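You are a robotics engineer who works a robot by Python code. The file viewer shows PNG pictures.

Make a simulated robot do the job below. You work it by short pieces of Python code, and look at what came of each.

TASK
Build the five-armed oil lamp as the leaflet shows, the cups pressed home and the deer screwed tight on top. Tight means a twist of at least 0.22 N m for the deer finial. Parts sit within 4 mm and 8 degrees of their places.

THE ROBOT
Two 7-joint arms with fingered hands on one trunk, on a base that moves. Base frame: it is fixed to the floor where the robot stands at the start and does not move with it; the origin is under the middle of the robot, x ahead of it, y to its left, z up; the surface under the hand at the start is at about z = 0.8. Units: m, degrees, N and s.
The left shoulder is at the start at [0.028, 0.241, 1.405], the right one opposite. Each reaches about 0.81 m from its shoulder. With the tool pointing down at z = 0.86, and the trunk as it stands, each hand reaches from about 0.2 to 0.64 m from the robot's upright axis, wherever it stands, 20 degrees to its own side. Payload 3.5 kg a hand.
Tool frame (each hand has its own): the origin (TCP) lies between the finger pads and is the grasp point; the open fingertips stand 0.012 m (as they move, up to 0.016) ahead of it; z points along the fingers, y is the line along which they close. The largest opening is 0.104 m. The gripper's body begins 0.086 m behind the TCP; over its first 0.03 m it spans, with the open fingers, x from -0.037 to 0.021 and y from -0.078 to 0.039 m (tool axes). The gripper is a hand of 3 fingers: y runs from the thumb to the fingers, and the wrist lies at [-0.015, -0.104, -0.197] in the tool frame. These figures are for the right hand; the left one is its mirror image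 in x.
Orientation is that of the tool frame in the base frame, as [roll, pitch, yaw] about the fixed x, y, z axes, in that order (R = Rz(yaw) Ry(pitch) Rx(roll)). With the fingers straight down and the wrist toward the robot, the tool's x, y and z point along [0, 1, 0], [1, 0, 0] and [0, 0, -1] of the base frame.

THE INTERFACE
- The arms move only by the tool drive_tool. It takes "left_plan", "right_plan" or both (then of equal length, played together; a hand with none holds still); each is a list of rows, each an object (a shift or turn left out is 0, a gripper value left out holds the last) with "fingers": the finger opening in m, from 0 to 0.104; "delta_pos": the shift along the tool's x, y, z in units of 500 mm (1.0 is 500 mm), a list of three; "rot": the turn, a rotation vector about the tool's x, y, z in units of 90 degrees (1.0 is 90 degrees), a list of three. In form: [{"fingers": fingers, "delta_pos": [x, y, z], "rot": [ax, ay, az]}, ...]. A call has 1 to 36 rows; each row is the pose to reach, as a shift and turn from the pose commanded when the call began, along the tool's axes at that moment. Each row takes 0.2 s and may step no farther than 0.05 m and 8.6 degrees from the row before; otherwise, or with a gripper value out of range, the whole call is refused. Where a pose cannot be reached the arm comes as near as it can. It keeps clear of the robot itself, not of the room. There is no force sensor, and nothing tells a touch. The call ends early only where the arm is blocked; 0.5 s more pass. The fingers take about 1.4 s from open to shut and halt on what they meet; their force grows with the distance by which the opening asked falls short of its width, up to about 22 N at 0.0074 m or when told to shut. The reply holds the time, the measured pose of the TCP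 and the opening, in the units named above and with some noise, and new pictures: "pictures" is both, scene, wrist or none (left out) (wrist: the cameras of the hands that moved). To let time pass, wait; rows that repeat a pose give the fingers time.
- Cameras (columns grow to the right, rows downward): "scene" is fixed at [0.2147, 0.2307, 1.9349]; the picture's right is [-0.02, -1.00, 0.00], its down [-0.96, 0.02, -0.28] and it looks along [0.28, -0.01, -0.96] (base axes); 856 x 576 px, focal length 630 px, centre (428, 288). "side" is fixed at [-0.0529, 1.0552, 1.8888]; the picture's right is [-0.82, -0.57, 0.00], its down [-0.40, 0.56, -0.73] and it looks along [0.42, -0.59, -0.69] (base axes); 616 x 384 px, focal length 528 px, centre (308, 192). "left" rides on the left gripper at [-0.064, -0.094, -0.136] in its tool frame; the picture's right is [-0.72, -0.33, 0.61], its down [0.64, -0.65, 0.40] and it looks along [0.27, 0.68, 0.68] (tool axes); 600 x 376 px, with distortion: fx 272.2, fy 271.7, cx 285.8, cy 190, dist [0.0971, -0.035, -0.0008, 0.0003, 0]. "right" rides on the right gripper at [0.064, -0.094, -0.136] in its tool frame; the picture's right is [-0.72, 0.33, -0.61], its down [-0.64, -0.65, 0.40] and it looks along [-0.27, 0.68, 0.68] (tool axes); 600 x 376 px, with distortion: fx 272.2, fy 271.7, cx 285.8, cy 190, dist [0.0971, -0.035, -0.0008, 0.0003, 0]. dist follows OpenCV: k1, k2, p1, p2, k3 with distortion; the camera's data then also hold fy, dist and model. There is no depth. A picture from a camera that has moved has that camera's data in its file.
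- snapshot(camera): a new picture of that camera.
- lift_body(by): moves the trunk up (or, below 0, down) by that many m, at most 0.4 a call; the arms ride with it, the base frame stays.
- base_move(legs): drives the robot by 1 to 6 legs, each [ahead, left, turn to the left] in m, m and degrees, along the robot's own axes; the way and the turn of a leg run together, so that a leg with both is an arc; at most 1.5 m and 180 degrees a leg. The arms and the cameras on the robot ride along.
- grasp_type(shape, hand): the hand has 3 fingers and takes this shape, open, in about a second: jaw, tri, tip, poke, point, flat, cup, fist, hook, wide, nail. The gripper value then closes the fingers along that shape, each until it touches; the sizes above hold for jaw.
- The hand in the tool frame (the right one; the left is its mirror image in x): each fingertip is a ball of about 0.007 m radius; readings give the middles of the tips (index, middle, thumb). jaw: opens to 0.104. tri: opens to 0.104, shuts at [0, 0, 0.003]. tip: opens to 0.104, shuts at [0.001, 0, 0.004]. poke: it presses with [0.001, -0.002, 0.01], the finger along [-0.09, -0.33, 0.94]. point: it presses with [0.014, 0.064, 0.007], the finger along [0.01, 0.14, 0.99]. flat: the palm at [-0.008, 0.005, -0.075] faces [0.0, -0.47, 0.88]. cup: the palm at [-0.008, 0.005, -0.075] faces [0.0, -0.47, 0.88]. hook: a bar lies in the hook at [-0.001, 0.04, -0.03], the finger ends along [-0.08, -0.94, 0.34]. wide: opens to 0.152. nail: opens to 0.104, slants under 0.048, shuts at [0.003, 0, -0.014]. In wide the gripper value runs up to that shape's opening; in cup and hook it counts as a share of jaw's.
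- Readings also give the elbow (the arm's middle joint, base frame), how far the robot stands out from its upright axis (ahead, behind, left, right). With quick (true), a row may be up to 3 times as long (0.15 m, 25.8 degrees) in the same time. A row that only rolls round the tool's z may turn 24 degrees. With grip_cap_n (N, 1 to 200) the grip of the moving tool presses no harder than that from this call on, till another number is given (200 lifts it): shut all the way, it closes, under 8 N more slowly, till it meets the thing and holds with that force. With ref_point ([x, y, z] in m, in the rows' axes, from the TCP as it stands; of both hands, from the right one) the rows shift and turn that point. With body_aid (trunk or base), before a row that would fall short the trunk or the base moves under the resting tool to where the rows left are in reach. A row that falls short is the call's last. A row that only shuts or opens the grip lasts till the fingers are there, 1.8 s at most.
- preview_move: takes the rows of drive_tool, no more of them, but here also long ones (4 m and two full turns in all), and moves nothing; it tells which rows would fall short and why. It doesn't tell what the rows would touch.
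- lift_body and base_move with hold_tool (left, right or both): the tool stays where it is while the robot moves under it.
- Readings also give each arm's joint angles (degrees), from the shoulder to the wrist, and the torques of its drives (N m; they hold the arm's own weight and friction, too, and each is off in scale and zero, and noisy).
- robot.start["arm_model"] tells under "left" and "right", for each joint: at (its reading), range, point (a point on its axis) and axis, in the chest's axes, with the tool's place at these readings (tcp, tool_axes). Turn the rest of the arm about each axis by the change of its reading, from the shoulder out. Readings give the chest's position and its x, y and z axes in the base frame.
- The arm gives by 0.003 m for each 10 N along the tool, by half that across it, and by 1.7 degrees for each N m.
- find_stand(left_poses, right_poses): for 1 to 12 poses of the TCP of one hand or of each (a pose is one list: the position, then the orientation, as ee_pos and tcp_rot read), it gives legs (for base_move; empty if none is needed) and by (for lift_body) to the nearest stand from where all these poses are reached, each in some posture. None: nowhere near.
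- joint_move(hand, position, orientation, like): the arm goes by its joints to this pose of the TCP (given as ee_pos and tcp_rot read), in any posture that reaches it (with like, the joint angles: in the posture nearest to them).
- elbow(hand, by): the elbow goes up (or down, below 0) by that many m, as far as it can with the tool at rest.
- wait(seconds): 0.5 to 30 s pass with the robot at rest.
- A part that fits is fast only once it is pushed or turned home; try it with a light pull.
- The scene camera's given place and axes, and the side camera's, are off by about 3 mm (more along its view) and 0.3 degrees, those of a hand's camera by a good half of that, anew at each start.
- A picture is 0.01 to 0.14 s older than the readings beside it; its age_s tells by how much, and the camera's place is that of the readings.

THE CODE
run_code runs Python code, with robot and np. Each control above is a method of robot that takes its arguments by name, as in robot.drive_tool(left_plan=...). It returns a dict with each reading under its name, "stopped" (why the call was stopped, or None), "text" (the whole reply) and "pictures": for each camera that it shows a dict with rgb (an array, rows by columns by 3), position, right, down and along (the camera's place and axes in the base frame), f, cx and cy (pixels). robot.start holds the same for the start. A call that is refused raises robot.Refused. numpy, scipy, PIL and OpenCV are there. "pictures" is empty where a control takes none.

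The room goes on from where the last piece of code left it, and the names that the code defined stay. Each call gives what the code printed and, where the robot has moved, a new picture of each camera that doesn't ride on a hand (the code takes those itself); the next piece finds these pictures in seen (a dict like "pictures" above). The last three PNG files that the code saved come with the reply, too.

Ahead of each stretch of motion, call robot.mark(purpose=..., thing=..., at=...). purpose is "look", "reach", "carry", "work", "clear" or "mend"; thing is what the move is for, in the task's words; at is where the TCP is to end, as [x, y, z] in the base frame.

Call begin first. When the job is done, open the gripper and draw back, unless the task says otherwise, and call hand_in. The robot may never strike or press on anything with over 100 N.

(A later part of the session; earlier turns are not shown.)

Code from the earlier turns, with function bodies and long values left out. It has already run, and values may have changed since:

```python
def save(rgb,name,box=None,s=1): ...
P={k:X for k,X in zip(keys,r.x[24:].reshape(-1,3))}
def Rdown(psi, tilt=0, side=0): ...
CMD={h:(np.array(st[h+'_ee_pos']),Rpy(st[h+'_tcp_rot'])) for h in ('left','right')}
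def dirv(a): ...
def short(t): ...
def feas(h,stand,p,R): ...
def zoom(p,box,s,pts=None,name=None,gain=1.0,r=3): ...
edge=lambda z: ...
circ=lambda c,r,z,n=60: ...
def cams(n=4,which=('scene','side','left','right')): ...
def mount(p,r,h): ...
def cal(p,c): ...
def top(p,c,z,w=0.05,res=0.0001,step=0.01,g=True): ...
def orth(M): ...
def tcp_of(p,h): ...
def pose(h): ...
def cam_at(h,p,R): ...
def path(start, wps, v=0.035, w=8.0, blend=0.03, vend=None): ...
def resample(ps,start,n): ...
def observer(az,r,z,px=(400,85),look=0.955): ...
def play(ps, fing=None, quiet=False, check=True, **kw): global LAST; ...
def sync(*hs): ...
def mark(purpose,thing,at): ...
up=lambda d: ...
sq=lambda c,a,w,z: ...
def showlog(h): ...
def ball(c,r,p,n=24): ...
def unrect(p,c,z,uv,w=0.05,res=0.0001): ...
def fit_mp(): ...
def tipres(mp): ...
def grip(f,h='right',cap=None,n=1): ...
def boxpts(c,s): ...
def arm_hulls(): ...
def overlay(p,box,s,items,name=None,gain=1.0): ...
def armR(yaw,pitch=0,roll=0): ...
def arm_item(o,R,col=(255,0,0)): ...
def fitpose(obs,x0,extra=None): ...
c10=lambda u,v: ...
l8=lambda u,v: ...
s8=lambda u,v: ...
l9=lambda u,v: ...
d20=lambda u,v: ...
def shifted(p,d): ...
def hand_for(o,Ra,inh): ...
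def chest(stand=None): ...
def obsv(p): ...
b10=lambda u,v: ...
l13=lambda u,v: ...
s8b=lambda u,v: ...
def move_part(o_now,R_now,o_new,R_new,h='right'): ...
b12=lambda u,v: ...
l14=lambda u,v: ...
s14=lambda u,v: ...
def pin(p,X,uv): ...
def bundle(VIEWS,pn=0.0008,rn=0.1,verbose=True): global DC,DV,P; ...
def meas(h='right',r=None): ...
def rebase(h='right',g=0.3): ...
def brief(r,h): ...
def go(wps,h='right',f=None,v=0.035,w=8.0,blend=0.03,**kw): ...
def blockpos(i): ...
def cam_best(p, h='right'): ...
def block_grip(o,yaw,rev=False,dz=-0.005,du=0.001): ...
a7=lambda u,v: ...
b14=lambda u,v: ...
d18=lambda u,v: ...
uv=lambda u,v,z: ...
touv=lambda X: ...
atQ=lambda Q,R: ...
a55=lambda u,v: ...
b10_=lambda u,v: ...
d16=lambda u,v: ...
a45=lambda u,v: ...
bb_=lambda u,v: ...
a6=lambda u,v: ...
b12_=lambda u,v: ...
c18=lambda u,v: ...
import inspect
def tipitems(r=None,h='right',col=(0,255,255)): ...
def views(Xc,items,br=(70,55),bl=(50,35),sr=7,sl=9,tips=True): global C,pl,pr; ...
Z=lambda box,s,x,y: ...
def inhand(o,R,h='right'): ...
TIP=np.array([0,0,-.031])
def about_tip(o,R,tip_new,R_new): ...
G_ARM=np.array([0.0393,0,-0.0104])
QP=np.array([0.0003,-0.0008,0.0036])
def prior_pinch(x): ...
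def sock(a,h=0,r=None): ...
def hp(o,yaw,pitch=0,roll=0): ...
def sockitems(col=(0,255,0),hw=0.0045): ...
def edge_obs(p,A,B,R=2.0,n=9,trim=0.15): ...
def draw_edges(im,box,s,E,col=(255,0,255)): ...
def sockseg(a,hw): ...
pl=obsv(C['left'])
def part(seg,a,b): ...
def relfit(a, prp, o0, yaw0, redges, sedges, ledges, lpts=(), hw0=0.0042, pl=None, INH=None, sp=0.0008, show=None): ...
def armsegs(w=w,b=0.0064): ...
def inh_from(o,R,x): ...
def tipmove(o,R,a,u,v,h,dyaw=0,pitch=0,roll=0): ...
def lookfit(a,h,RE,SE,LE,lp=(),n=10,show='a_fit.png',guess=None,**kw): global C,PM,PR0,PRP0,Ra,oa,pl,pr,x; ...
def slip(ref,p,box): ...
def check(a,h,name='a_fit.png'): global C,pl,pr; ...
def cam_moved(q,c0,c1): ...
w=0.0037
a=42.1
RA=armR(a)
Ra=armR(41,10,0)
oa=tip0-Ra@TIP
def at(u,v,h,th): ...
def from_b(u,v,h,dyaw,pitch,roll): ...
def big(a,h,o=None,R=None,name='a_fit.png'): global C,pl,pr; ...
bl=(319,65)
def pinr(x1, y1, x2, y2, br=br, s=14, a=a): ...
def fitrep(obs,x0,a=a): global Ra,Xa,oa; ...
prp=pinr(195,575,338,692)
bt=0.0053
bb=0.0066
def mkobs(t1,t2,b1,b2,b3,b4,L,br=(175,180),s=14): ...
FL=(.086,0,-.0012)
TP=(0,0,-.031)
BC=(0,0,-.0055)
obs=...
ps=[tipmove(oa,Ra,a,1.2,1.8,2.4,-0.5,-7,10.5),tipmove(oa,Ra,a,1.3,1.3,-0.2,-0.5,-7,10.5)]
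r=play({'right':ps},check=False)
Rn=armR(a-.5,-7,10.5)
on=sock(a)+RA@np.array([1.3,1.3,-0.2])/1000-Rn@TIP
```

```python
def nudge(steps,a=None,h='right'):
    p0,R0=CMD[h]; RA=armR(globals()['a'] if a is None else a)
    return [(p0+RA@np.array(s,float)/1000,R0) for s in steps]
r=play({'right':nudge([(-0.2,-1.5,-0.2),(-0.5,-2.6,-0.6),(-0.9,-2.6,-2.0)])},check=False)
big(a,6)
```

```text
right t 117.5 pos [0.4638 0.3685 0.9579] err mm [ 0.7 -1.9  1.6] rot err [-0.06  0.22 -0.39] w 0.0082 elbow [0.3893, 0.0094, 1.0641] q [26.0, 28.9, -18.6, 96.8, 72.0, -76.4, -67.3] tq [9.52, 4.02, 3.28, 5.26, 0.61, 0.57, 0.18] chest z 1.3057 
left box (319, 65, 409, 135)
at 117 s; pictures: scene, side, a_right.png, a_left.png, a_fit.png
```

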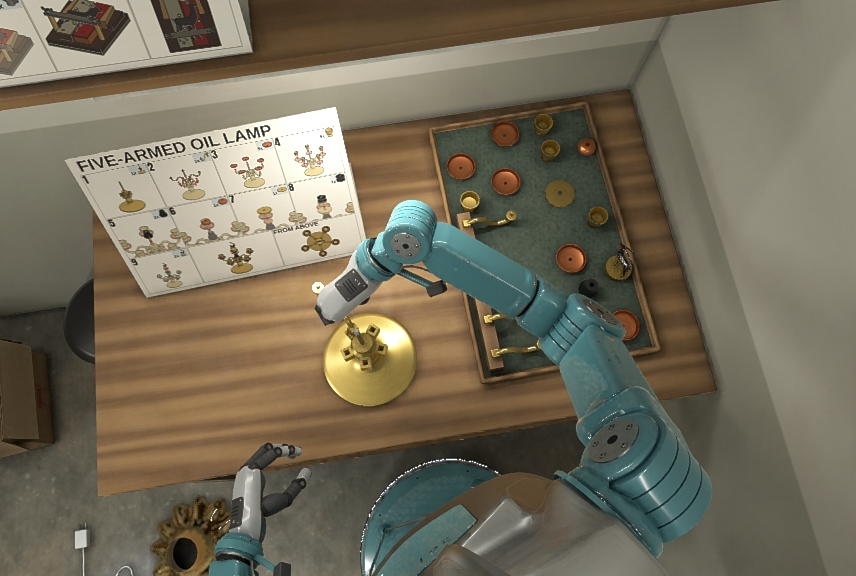

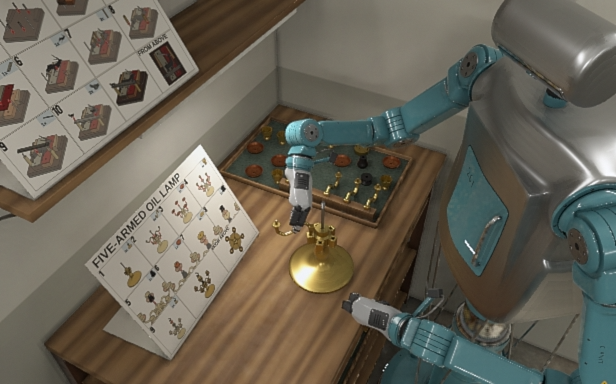

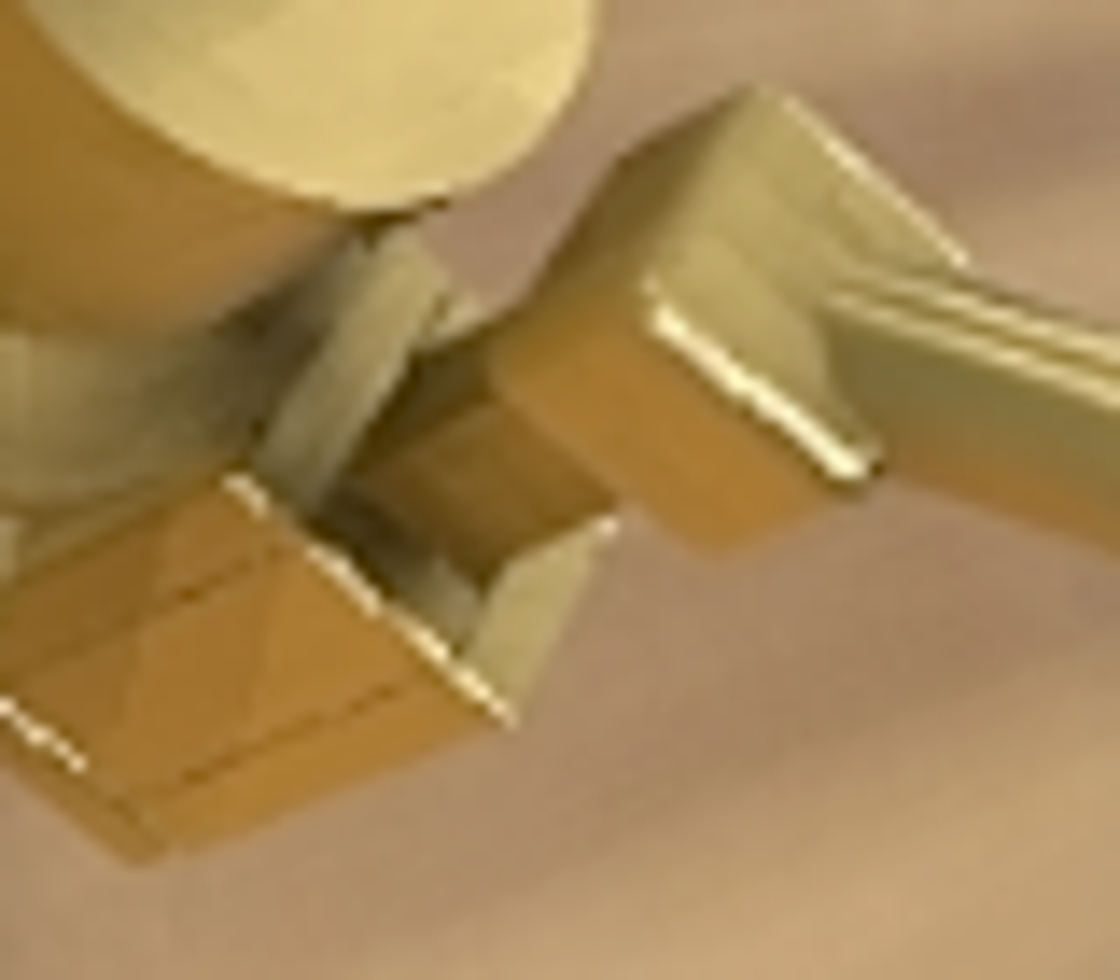

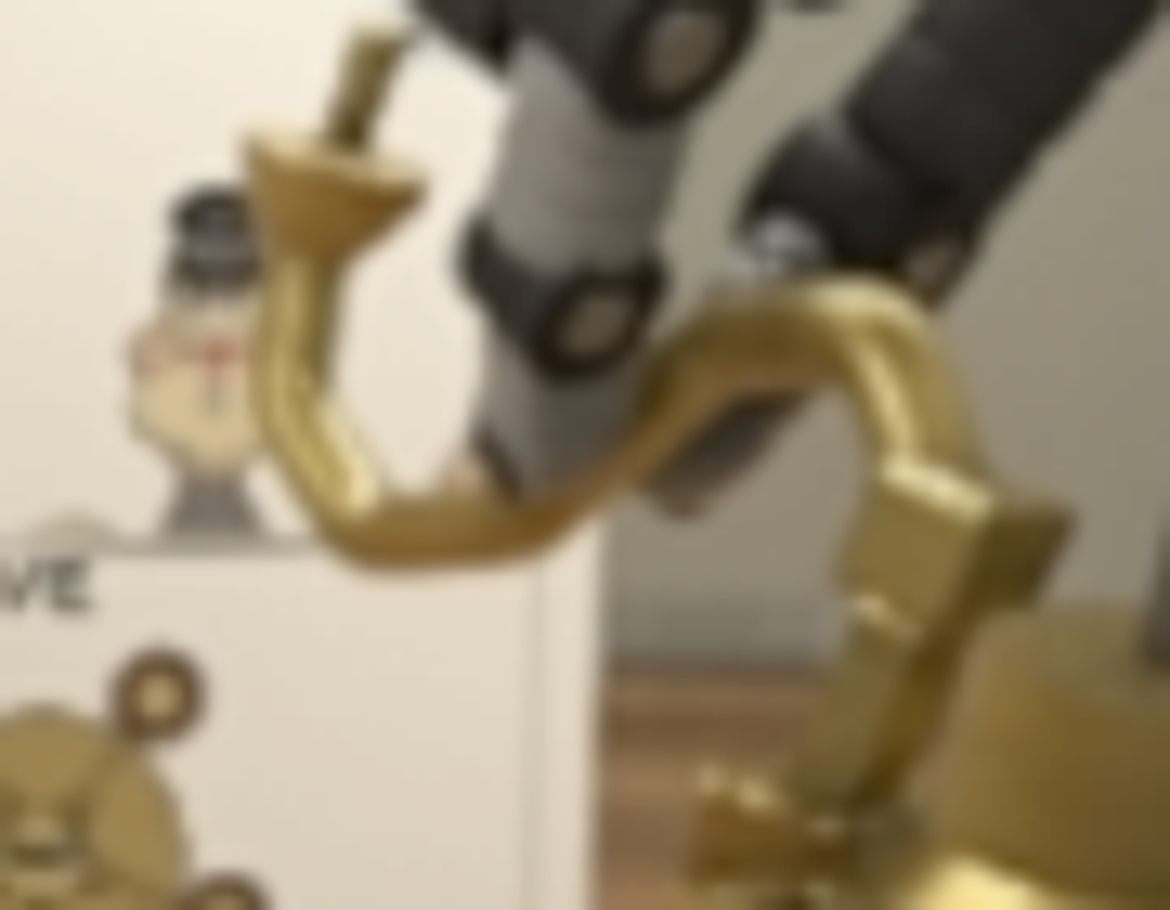

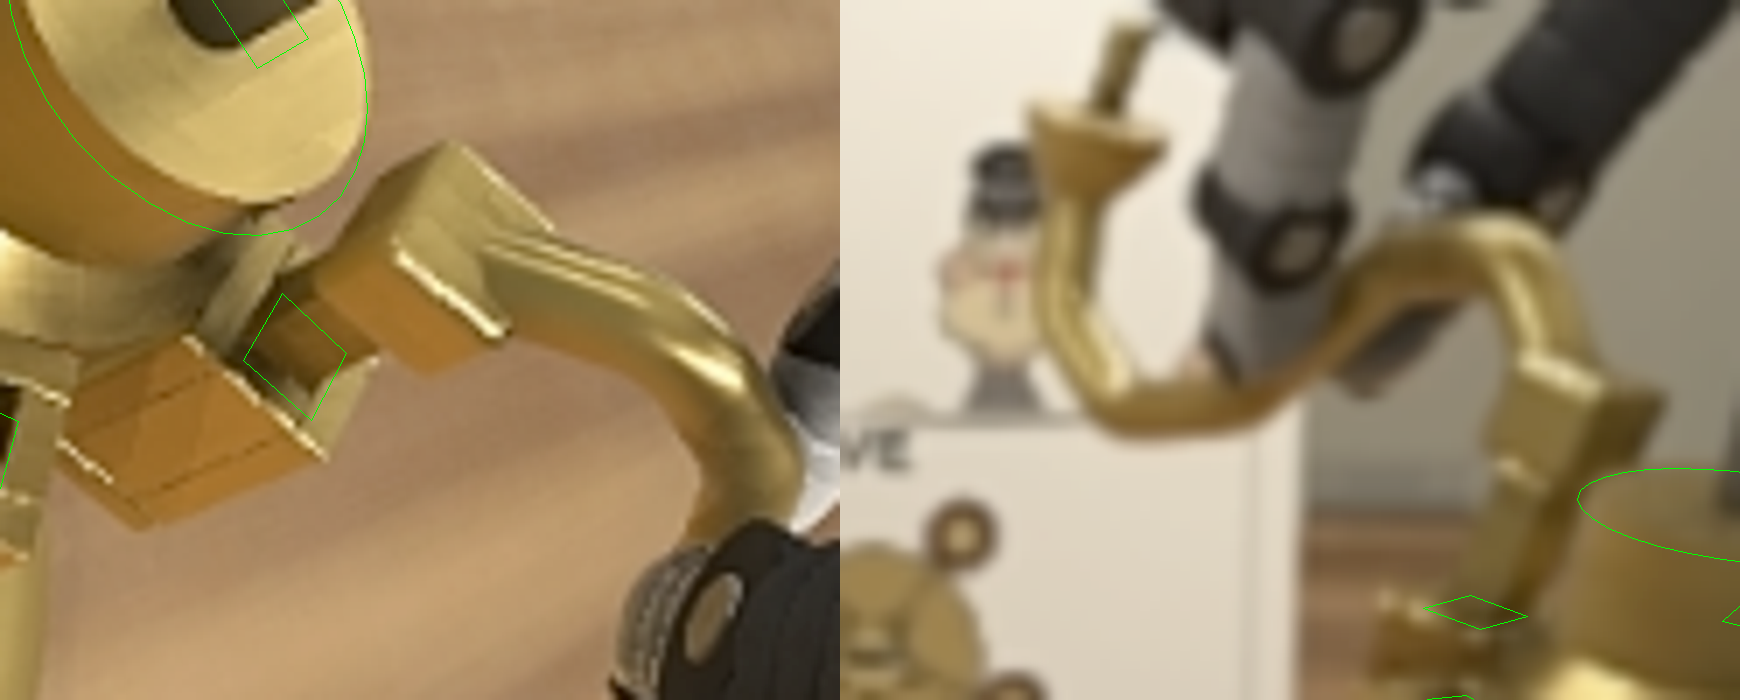

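```python
Ra=armR(a-.5,-7.5,10.5); oa=sock(a)+RA@np.array([0,0,-2.6])/1000-Ra@TIP
ps=[tipmove(oa,Ra,a,0,0,-3.0,-0.4,-6,7.5),tipmove(oa,Ra,a,0,0,-4.0,-0.2,-4,4),tipmove(oa,Ra,a,0,0,-6,0,-2.5,1.5),tipmove(oa,Ra,a,0,0,-9,0,-2,0),tipmove(oa,Ra,a,0,0,-13,0,-2,0)]
r=play({'right':ps},check=False); print(r['right_fingertips'])
Rn=armR(a,-2,0); on=sock(a)+RA@np.array([0,0,-13])/1000-Rn@TIP
big(a,6,on,Rn)
```

```text
right t 118.7 pos [0.4622 0.3763 0.943 ] err mm [0.4 0.6 1. ] rot err [ 0.29 -0.02  0.07] w 0.0082 elbow [0.4018, 0.0395, 1.0775] q [33.0, 26.6, -26.5, 93.2, 63.5, -81.9, -60.0] tq [10.55, 2.08, 3.47, 4.82, 0.51, 0.59, 0.14] chest z 1.3057 
[[0.0027, 0.0081, 0.0033], [-0.0076, -0.0024, -0.0581], [0.0002, -0.0105, 0.0024]]
left box (319, 65, 409, 135)
at 119 s; pictures: scene, side, a_right.png, a_left.png, a_fit.png
```

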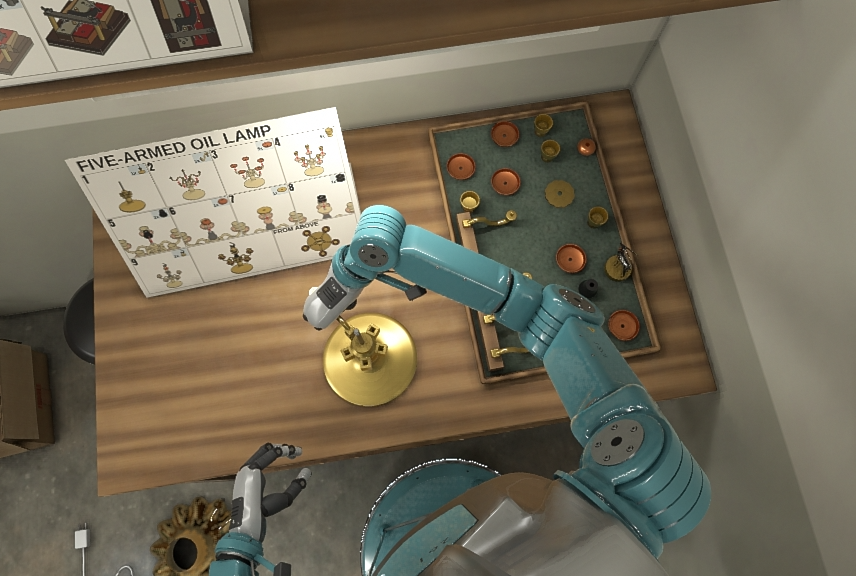

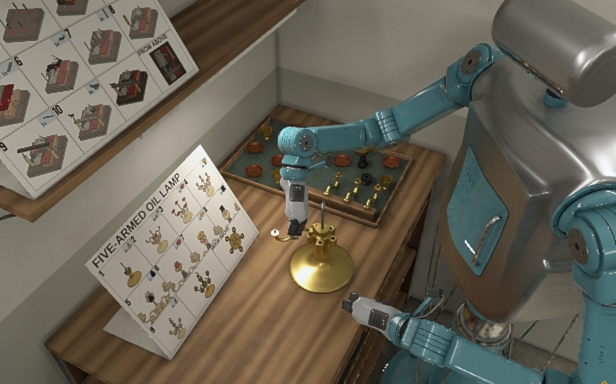

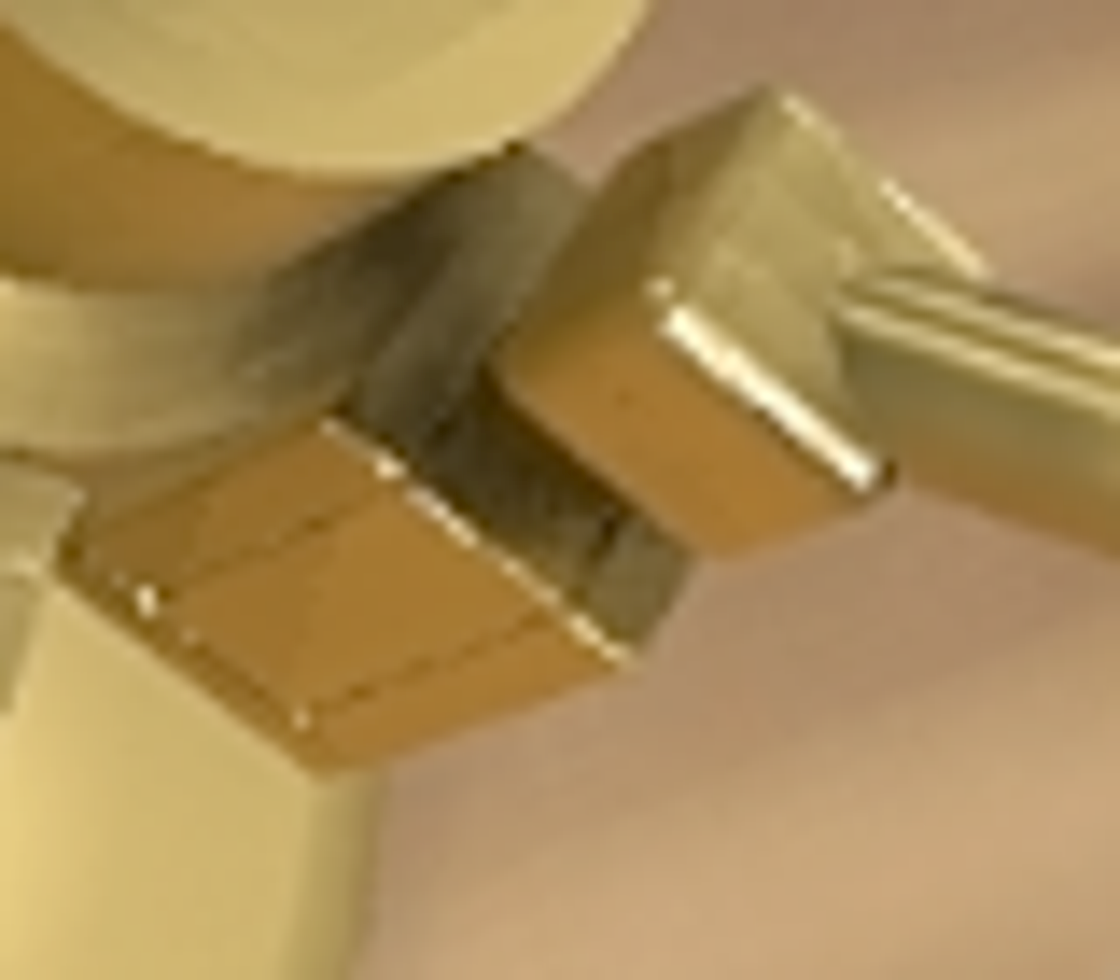

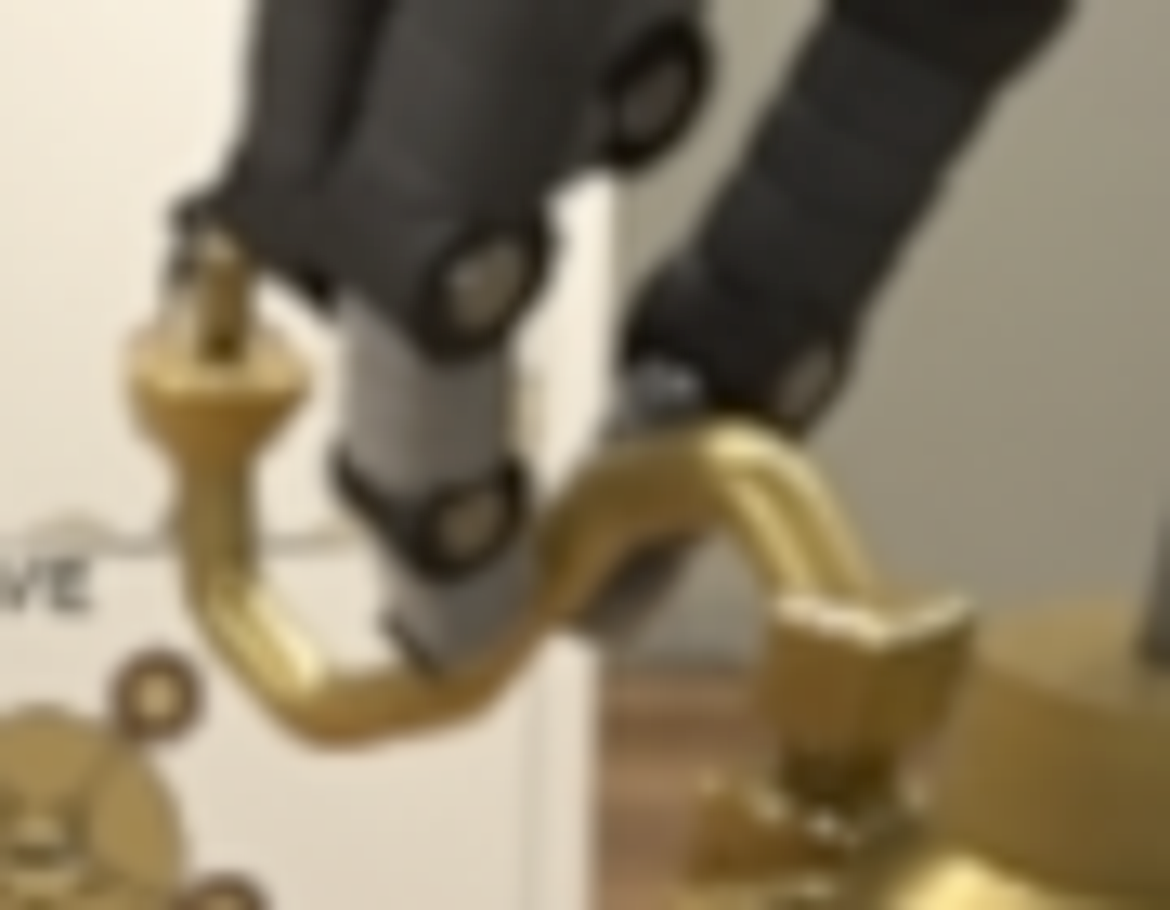

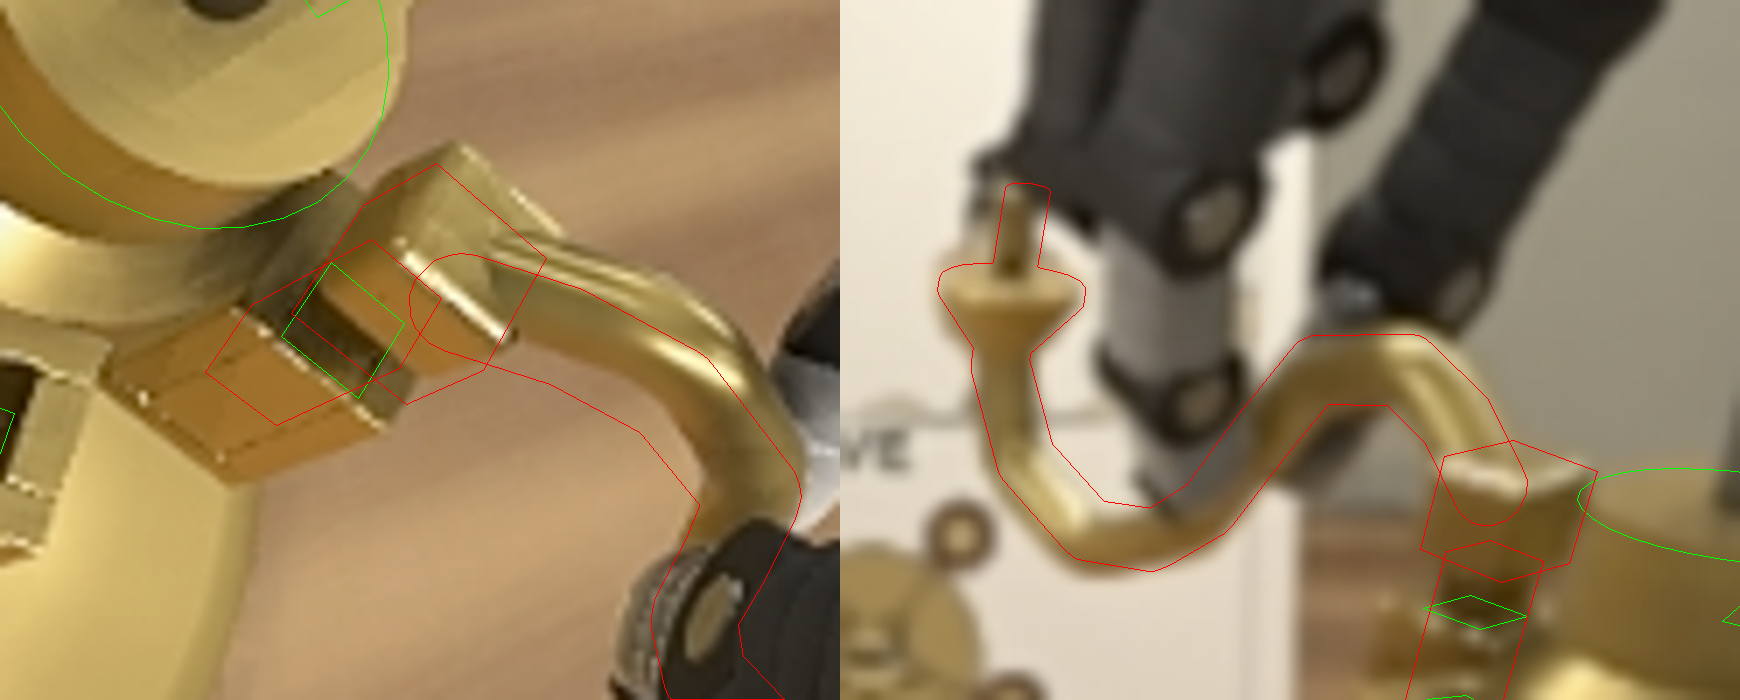

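```python
r=play({'right':nudge([(0,0,-3),(0,0,-6),(0,0,-8)])},check=False); print(r['right_fingertips'])
Rn=armR(a,0,0); on=sock(a)+RA@np.array([0,0,-20])/1000-Rn@TIP
big(a,6,on,Rn)
```

```text
right t 119.6 pos [0.4634 0.3744 0.9381] err mm [ 1.6 -1.4  4.1] rot err [ 0.47 -0.05 -0.03] w 0.0082 elbow [0.4021, 0.0371, 1.075] q [32.4, 26.7, -26.5, 92.8, 63.5, -81.1, -60.7] tq [7.53, 3.47, 2.11, 3.17, 0.19, -0.15, 0.18] chest z 1.3058 
[[0.0027, 0.0081, 0.0033], [-0.0076, -0.0024, -0.0581], [0.0002, -0.0105, 0.0024]]
left box (319, 65, 409, 135)
at 120 s; pictures: scene, side, a_right.png, a_left.png, a_fit.png
```

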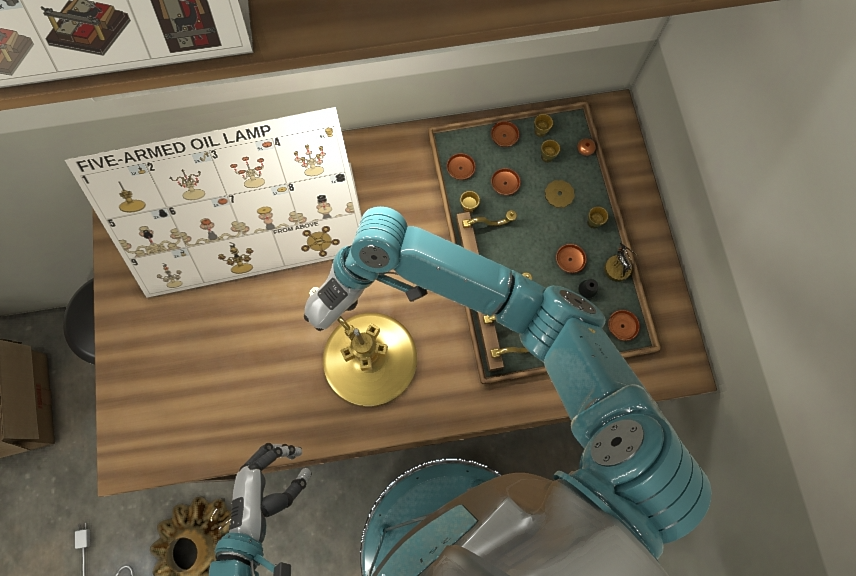

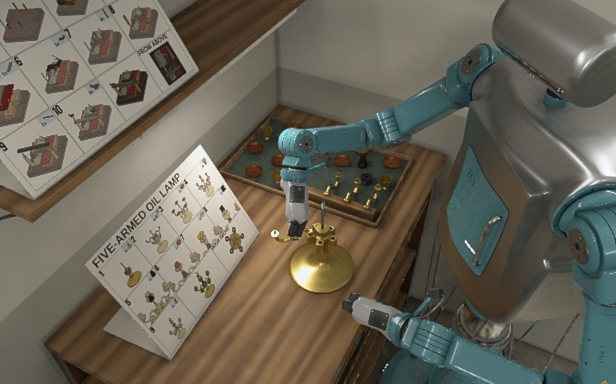

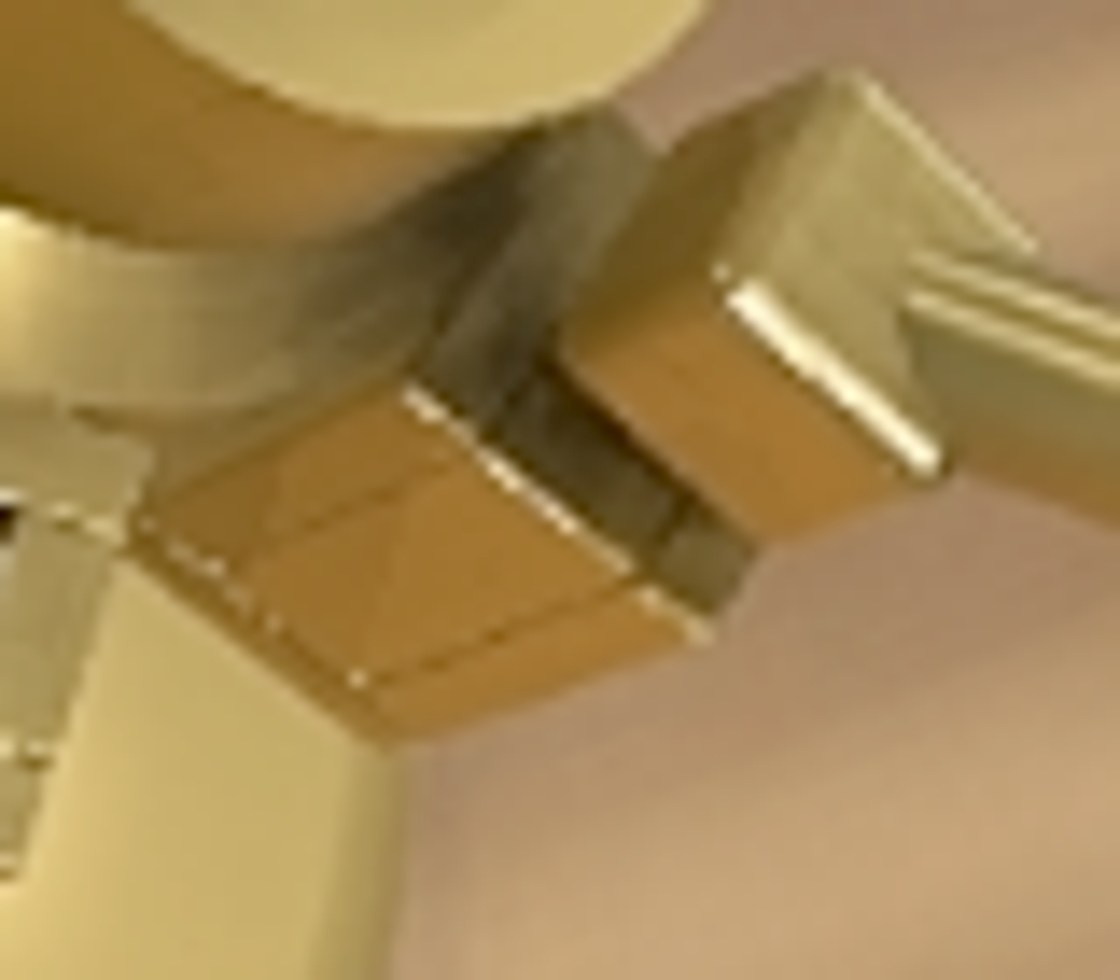

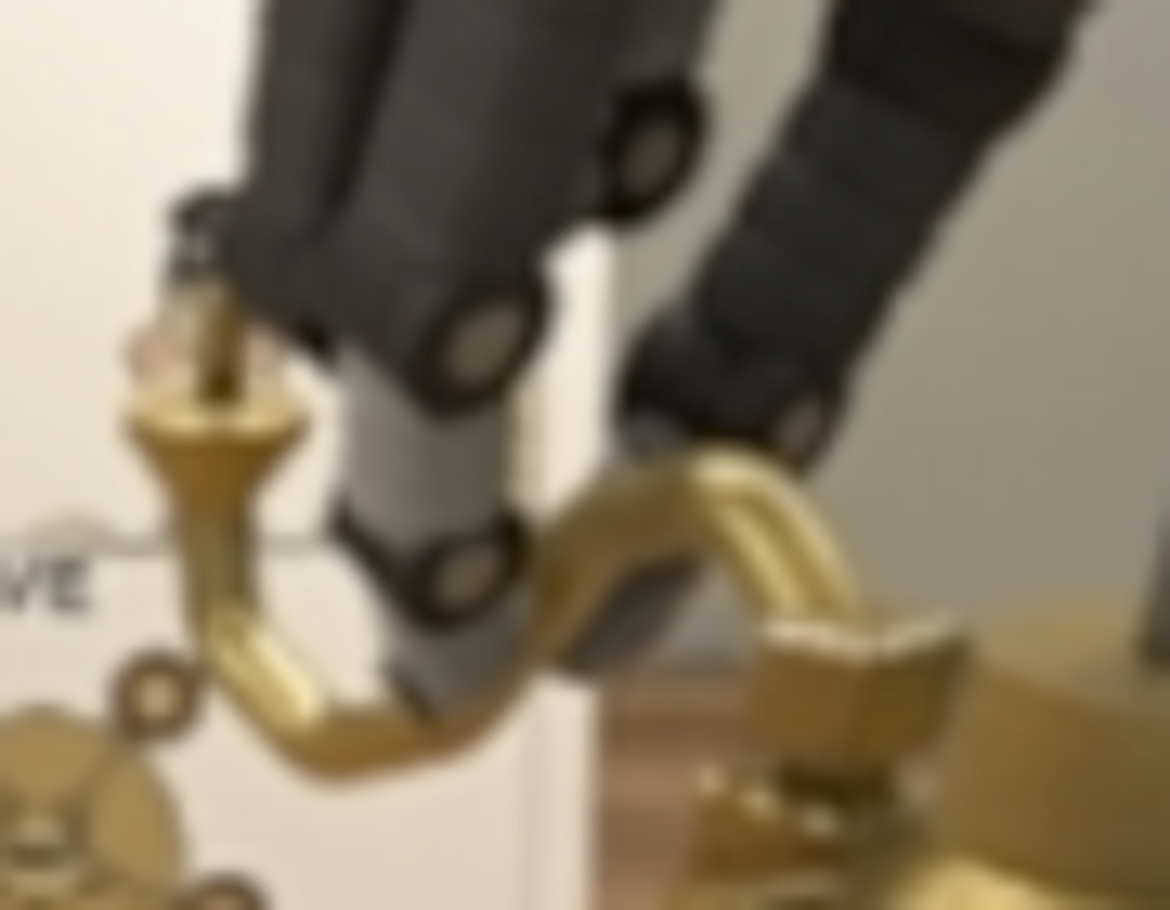

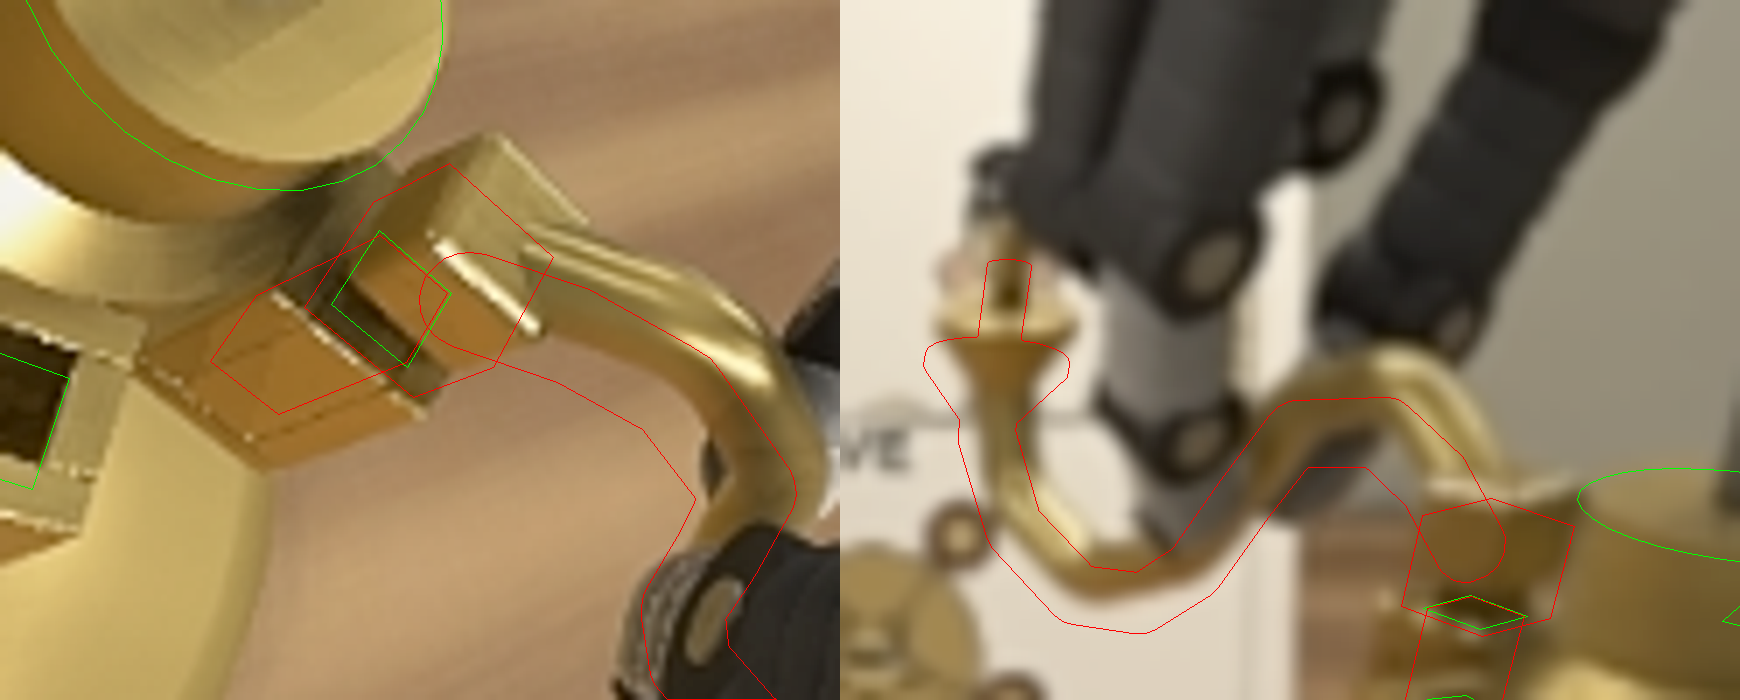

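```python
def nudgeR(steps,h='right',Q=QP):
    # steps: (du,dv,dh,dpitch) about the pinch point
    p0,R0=CMD[h]; RA=armR(a); c=p0+R0@Q; out=[]
    for s in steps:
        dR=RA@armR(0,s[3],s[4] if len(s)>4 else 0)@RA.T
        out.append((c+RA@np.array(s[:3],float)/1000+dR@(p0-c),dR@R0))
    return out
mark('work','arm (push home)',CMD['right'][0])
r=play({'right':nudgeR([(0,0,3.5,-1.5),(-0.3,0,5,-4),(-0.3,0,3,-5),(-0.2,0,1,-5),(-0.2,0,0,-5)])},check=False); print(r['right_fingertips'])
big(a,6,on,Rn)
```

```text
right t 120.8 pos [0.4628 0.3748 0.9355] err mm [ 1.4 -0.7  1.5] rot err [ 0.05  0.26 -0.03] w 0.0081 elbow [0.3971, 0.0268, 1.0701] q [29.5, 27.8, -26.1, 96.6, 61.4, -77.5, -61.7] tq [9.87, 2.61, 3.11, 4.46, 0.41, 0.31, 0.21] chest z 1.3057 
[[0.0027, 0.0081, 0.0033], [-0.0076, -0.0024, -0.0581], [0.0002, -0.0105, 0.0024]]
left box (319, 65, 409, 135)
at 121 s; pictures: scene, side, a_right.png, a_left.png, a_fit.png
```

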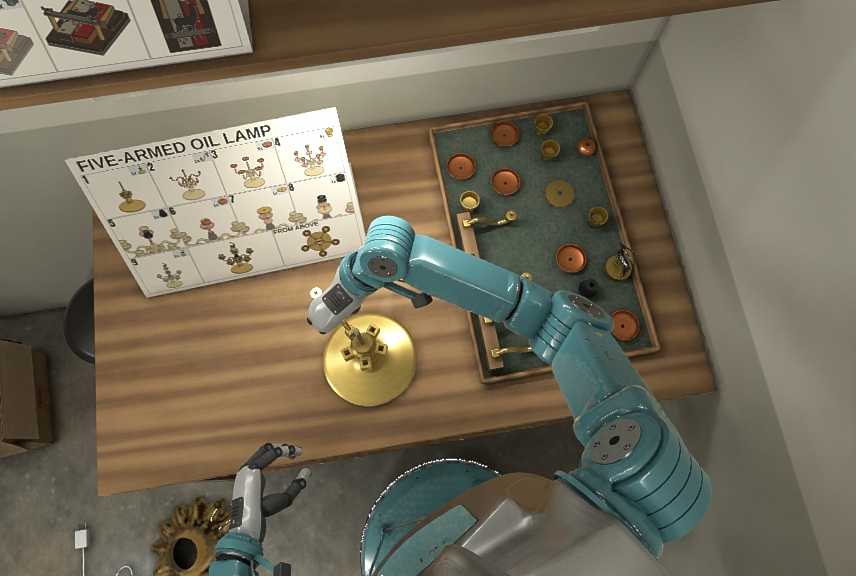

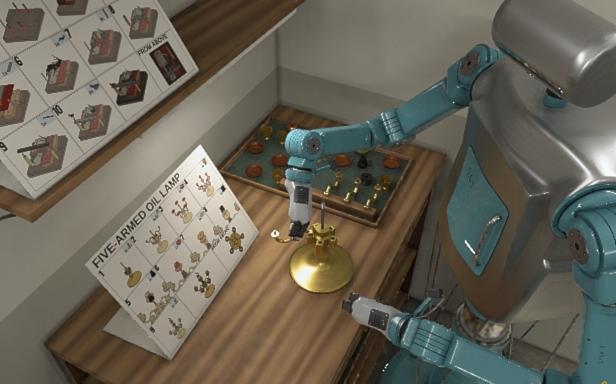

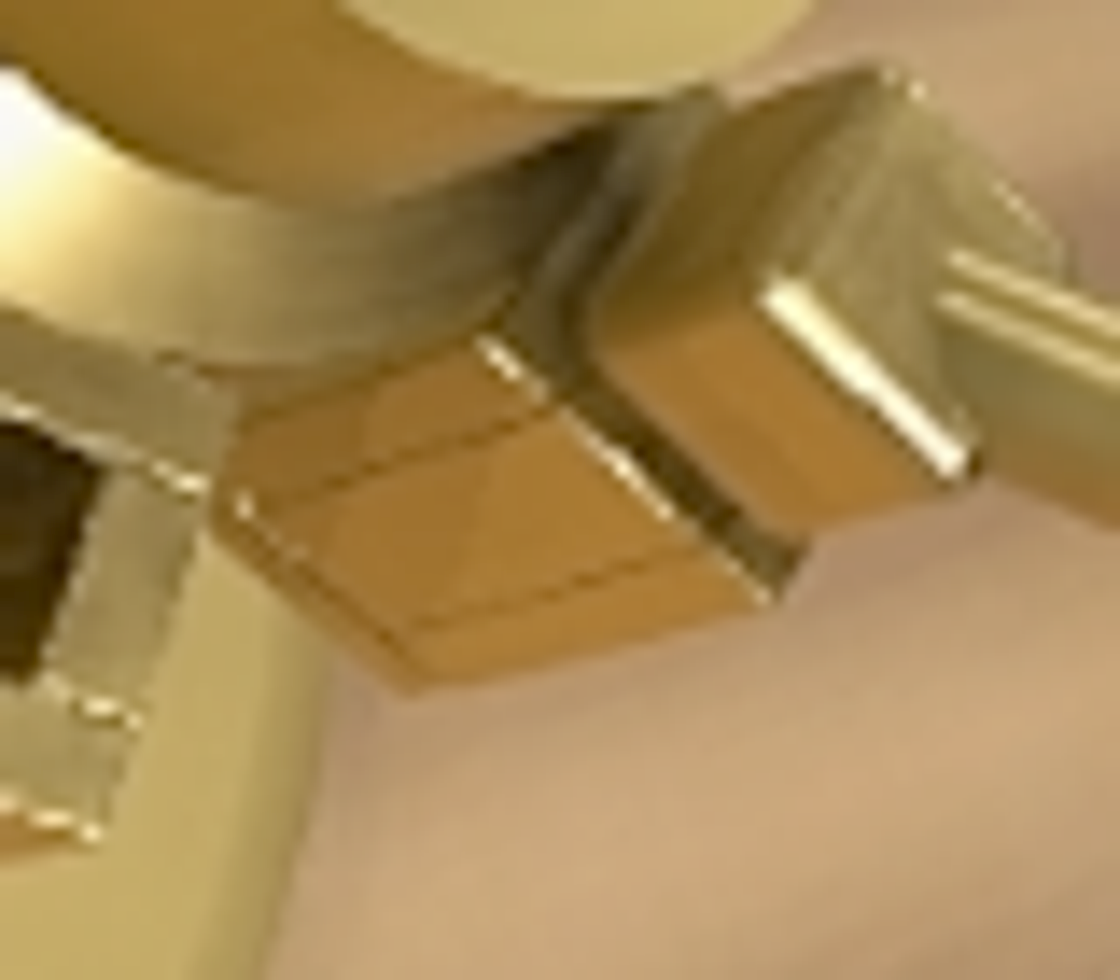

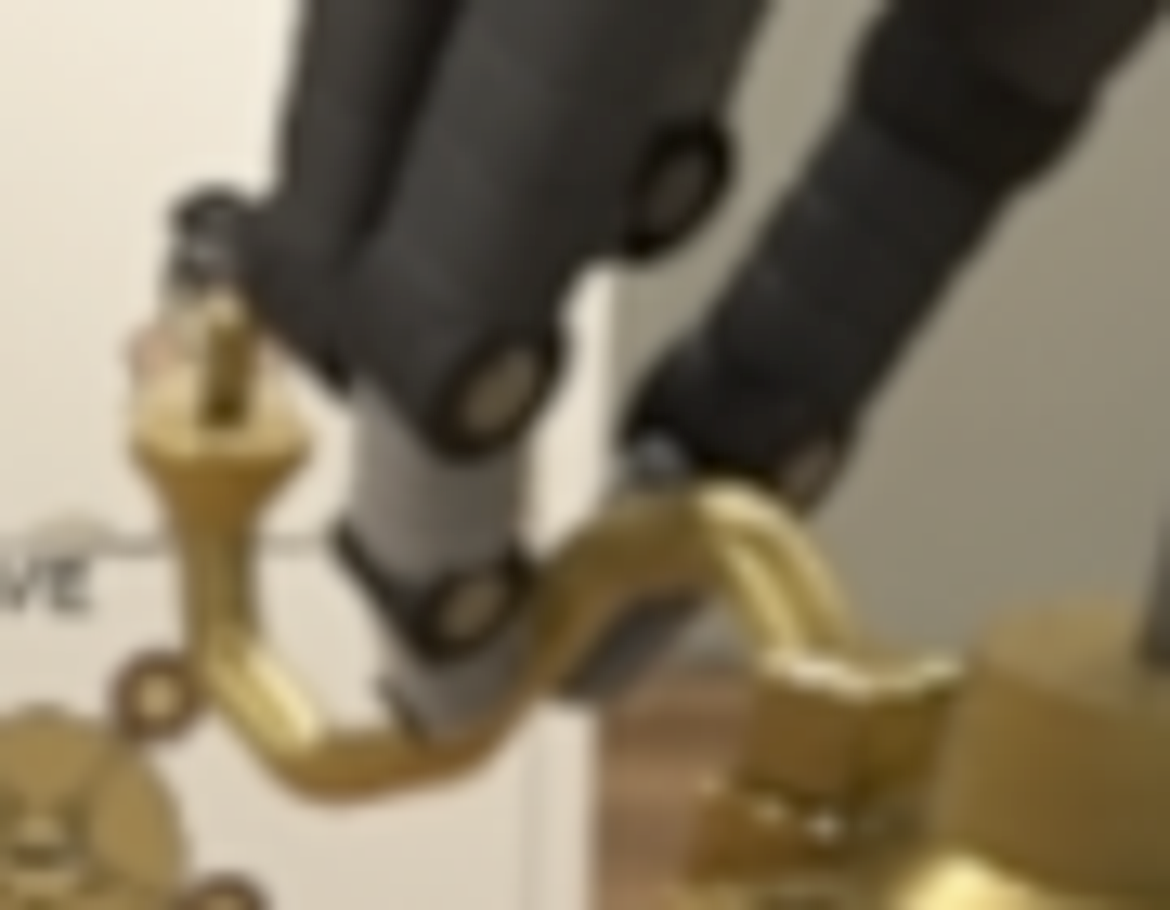

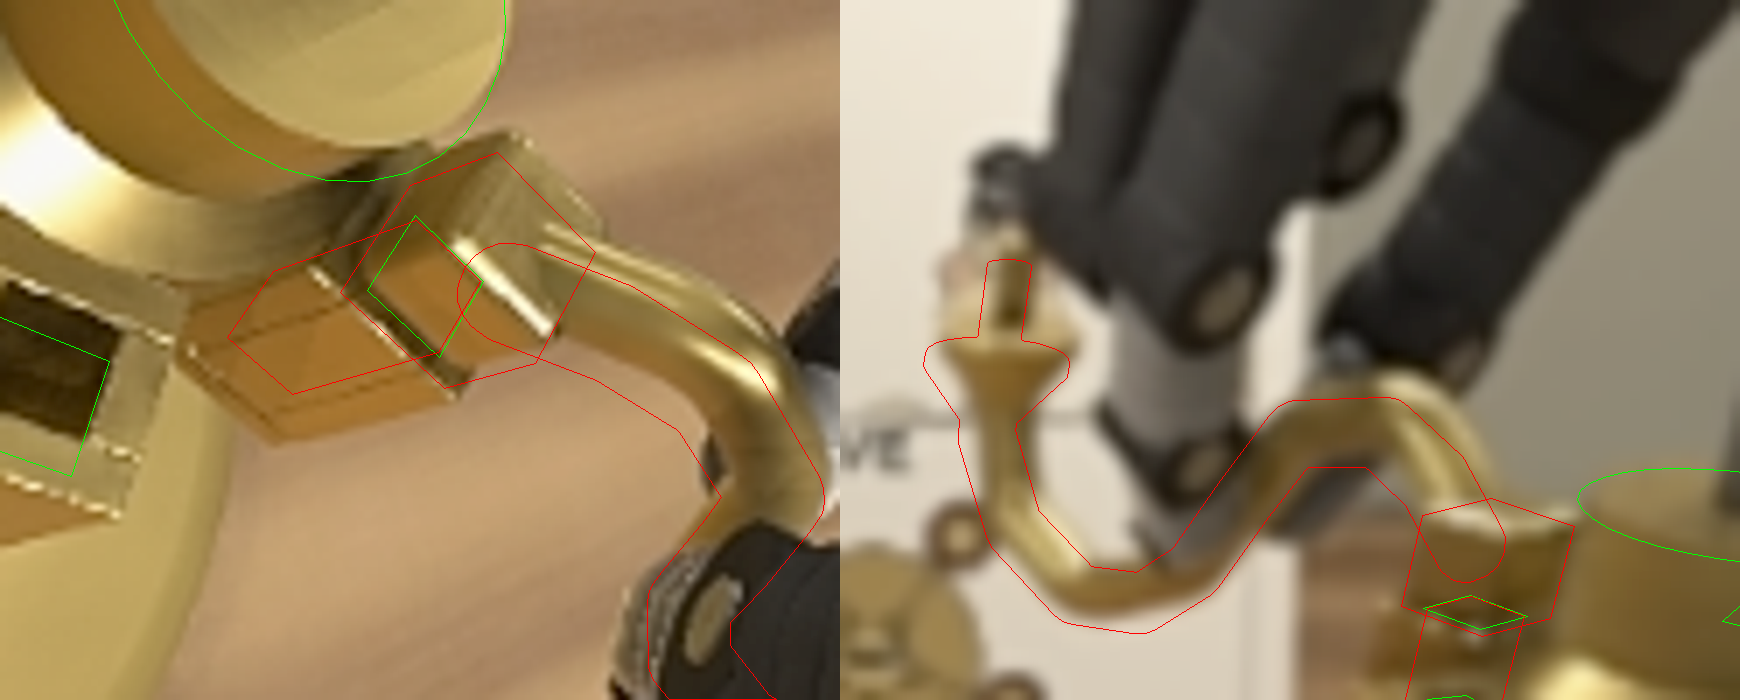

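```python
p0,R0=CMD['right']
def pick_pose(i,rev=False,lean=0):
    o=np.r_[blockpos(i)[:2],0.8468]; R=armR(-80.5); G=o+R@G_ARM
    Rg=Rdown(189.5,0,-lean) if rev else Rdown(9.5,0,lean)
    return o,R,G,(G-Rg@QP,Rg)
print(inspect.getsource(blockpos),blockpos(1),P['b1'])
o1,R1,G1,(pg,Rg)=pick_pose(1,lean=4)
mark('clear','arm',p0+up(0.05))
r=play({'right':[(p0,R0)]},{'right':[0.024]},check=False); print(r['right_fingertips'])
mark('reach','arm',pg)
wps=[(p0+up(0.05)+0.008*dirv(a),Rdown(128,0,-4)),(sock(-5,0.06,0.14),Rdown(70)),(pg+up(0.06),Rdown(14,0,4)),(pg+up(0.025),Rg),(pg,Rg)]
r=go(wps,v=0.035,w=8,blend=0.025); print(r['right_fingertips'])
views(G1,[arm_item(o1,R1)],br=(70,55),bl=(50,32),sr=7,sl=10)
Rn=armR(42.1); save(overlay(pl,(320,85,420,150),11,[arm_item(sock(42.1,0.011),Rn)]+sockitems(hw=.0042),gain=1.2),'a_fit.png')
```

```text
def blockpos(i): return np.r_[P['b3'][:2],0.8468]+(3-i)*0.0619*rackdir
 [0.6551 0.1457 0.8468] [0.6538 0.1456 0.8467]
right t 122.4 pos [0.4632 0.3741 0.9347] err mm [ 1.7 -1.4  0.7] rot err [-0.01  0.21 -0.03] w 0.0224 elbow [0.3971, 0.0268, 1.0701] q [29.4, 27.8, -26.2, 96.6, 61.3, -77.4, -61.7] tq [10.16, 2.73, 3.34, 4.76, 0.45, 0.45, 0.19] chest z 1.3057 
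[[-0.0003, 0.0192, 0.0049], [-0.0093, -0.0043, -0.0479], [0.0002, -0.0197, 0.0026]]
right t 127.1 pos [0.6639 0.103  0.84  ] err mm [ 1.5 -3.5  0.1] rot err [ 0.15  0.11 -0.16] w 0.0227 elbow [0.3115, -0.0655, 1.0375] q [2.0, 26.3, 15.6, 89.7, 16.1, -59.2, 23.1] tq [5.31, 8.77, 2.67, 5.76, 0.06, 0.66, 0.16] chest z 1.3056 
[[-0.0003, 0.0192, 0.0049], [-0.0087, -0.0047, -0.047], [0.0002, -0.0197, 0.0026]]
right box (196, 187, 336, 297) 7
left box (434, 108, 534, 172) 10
at 127 s; pictures: scene, side, a_right.png, a_left.png, a_fit.png
```

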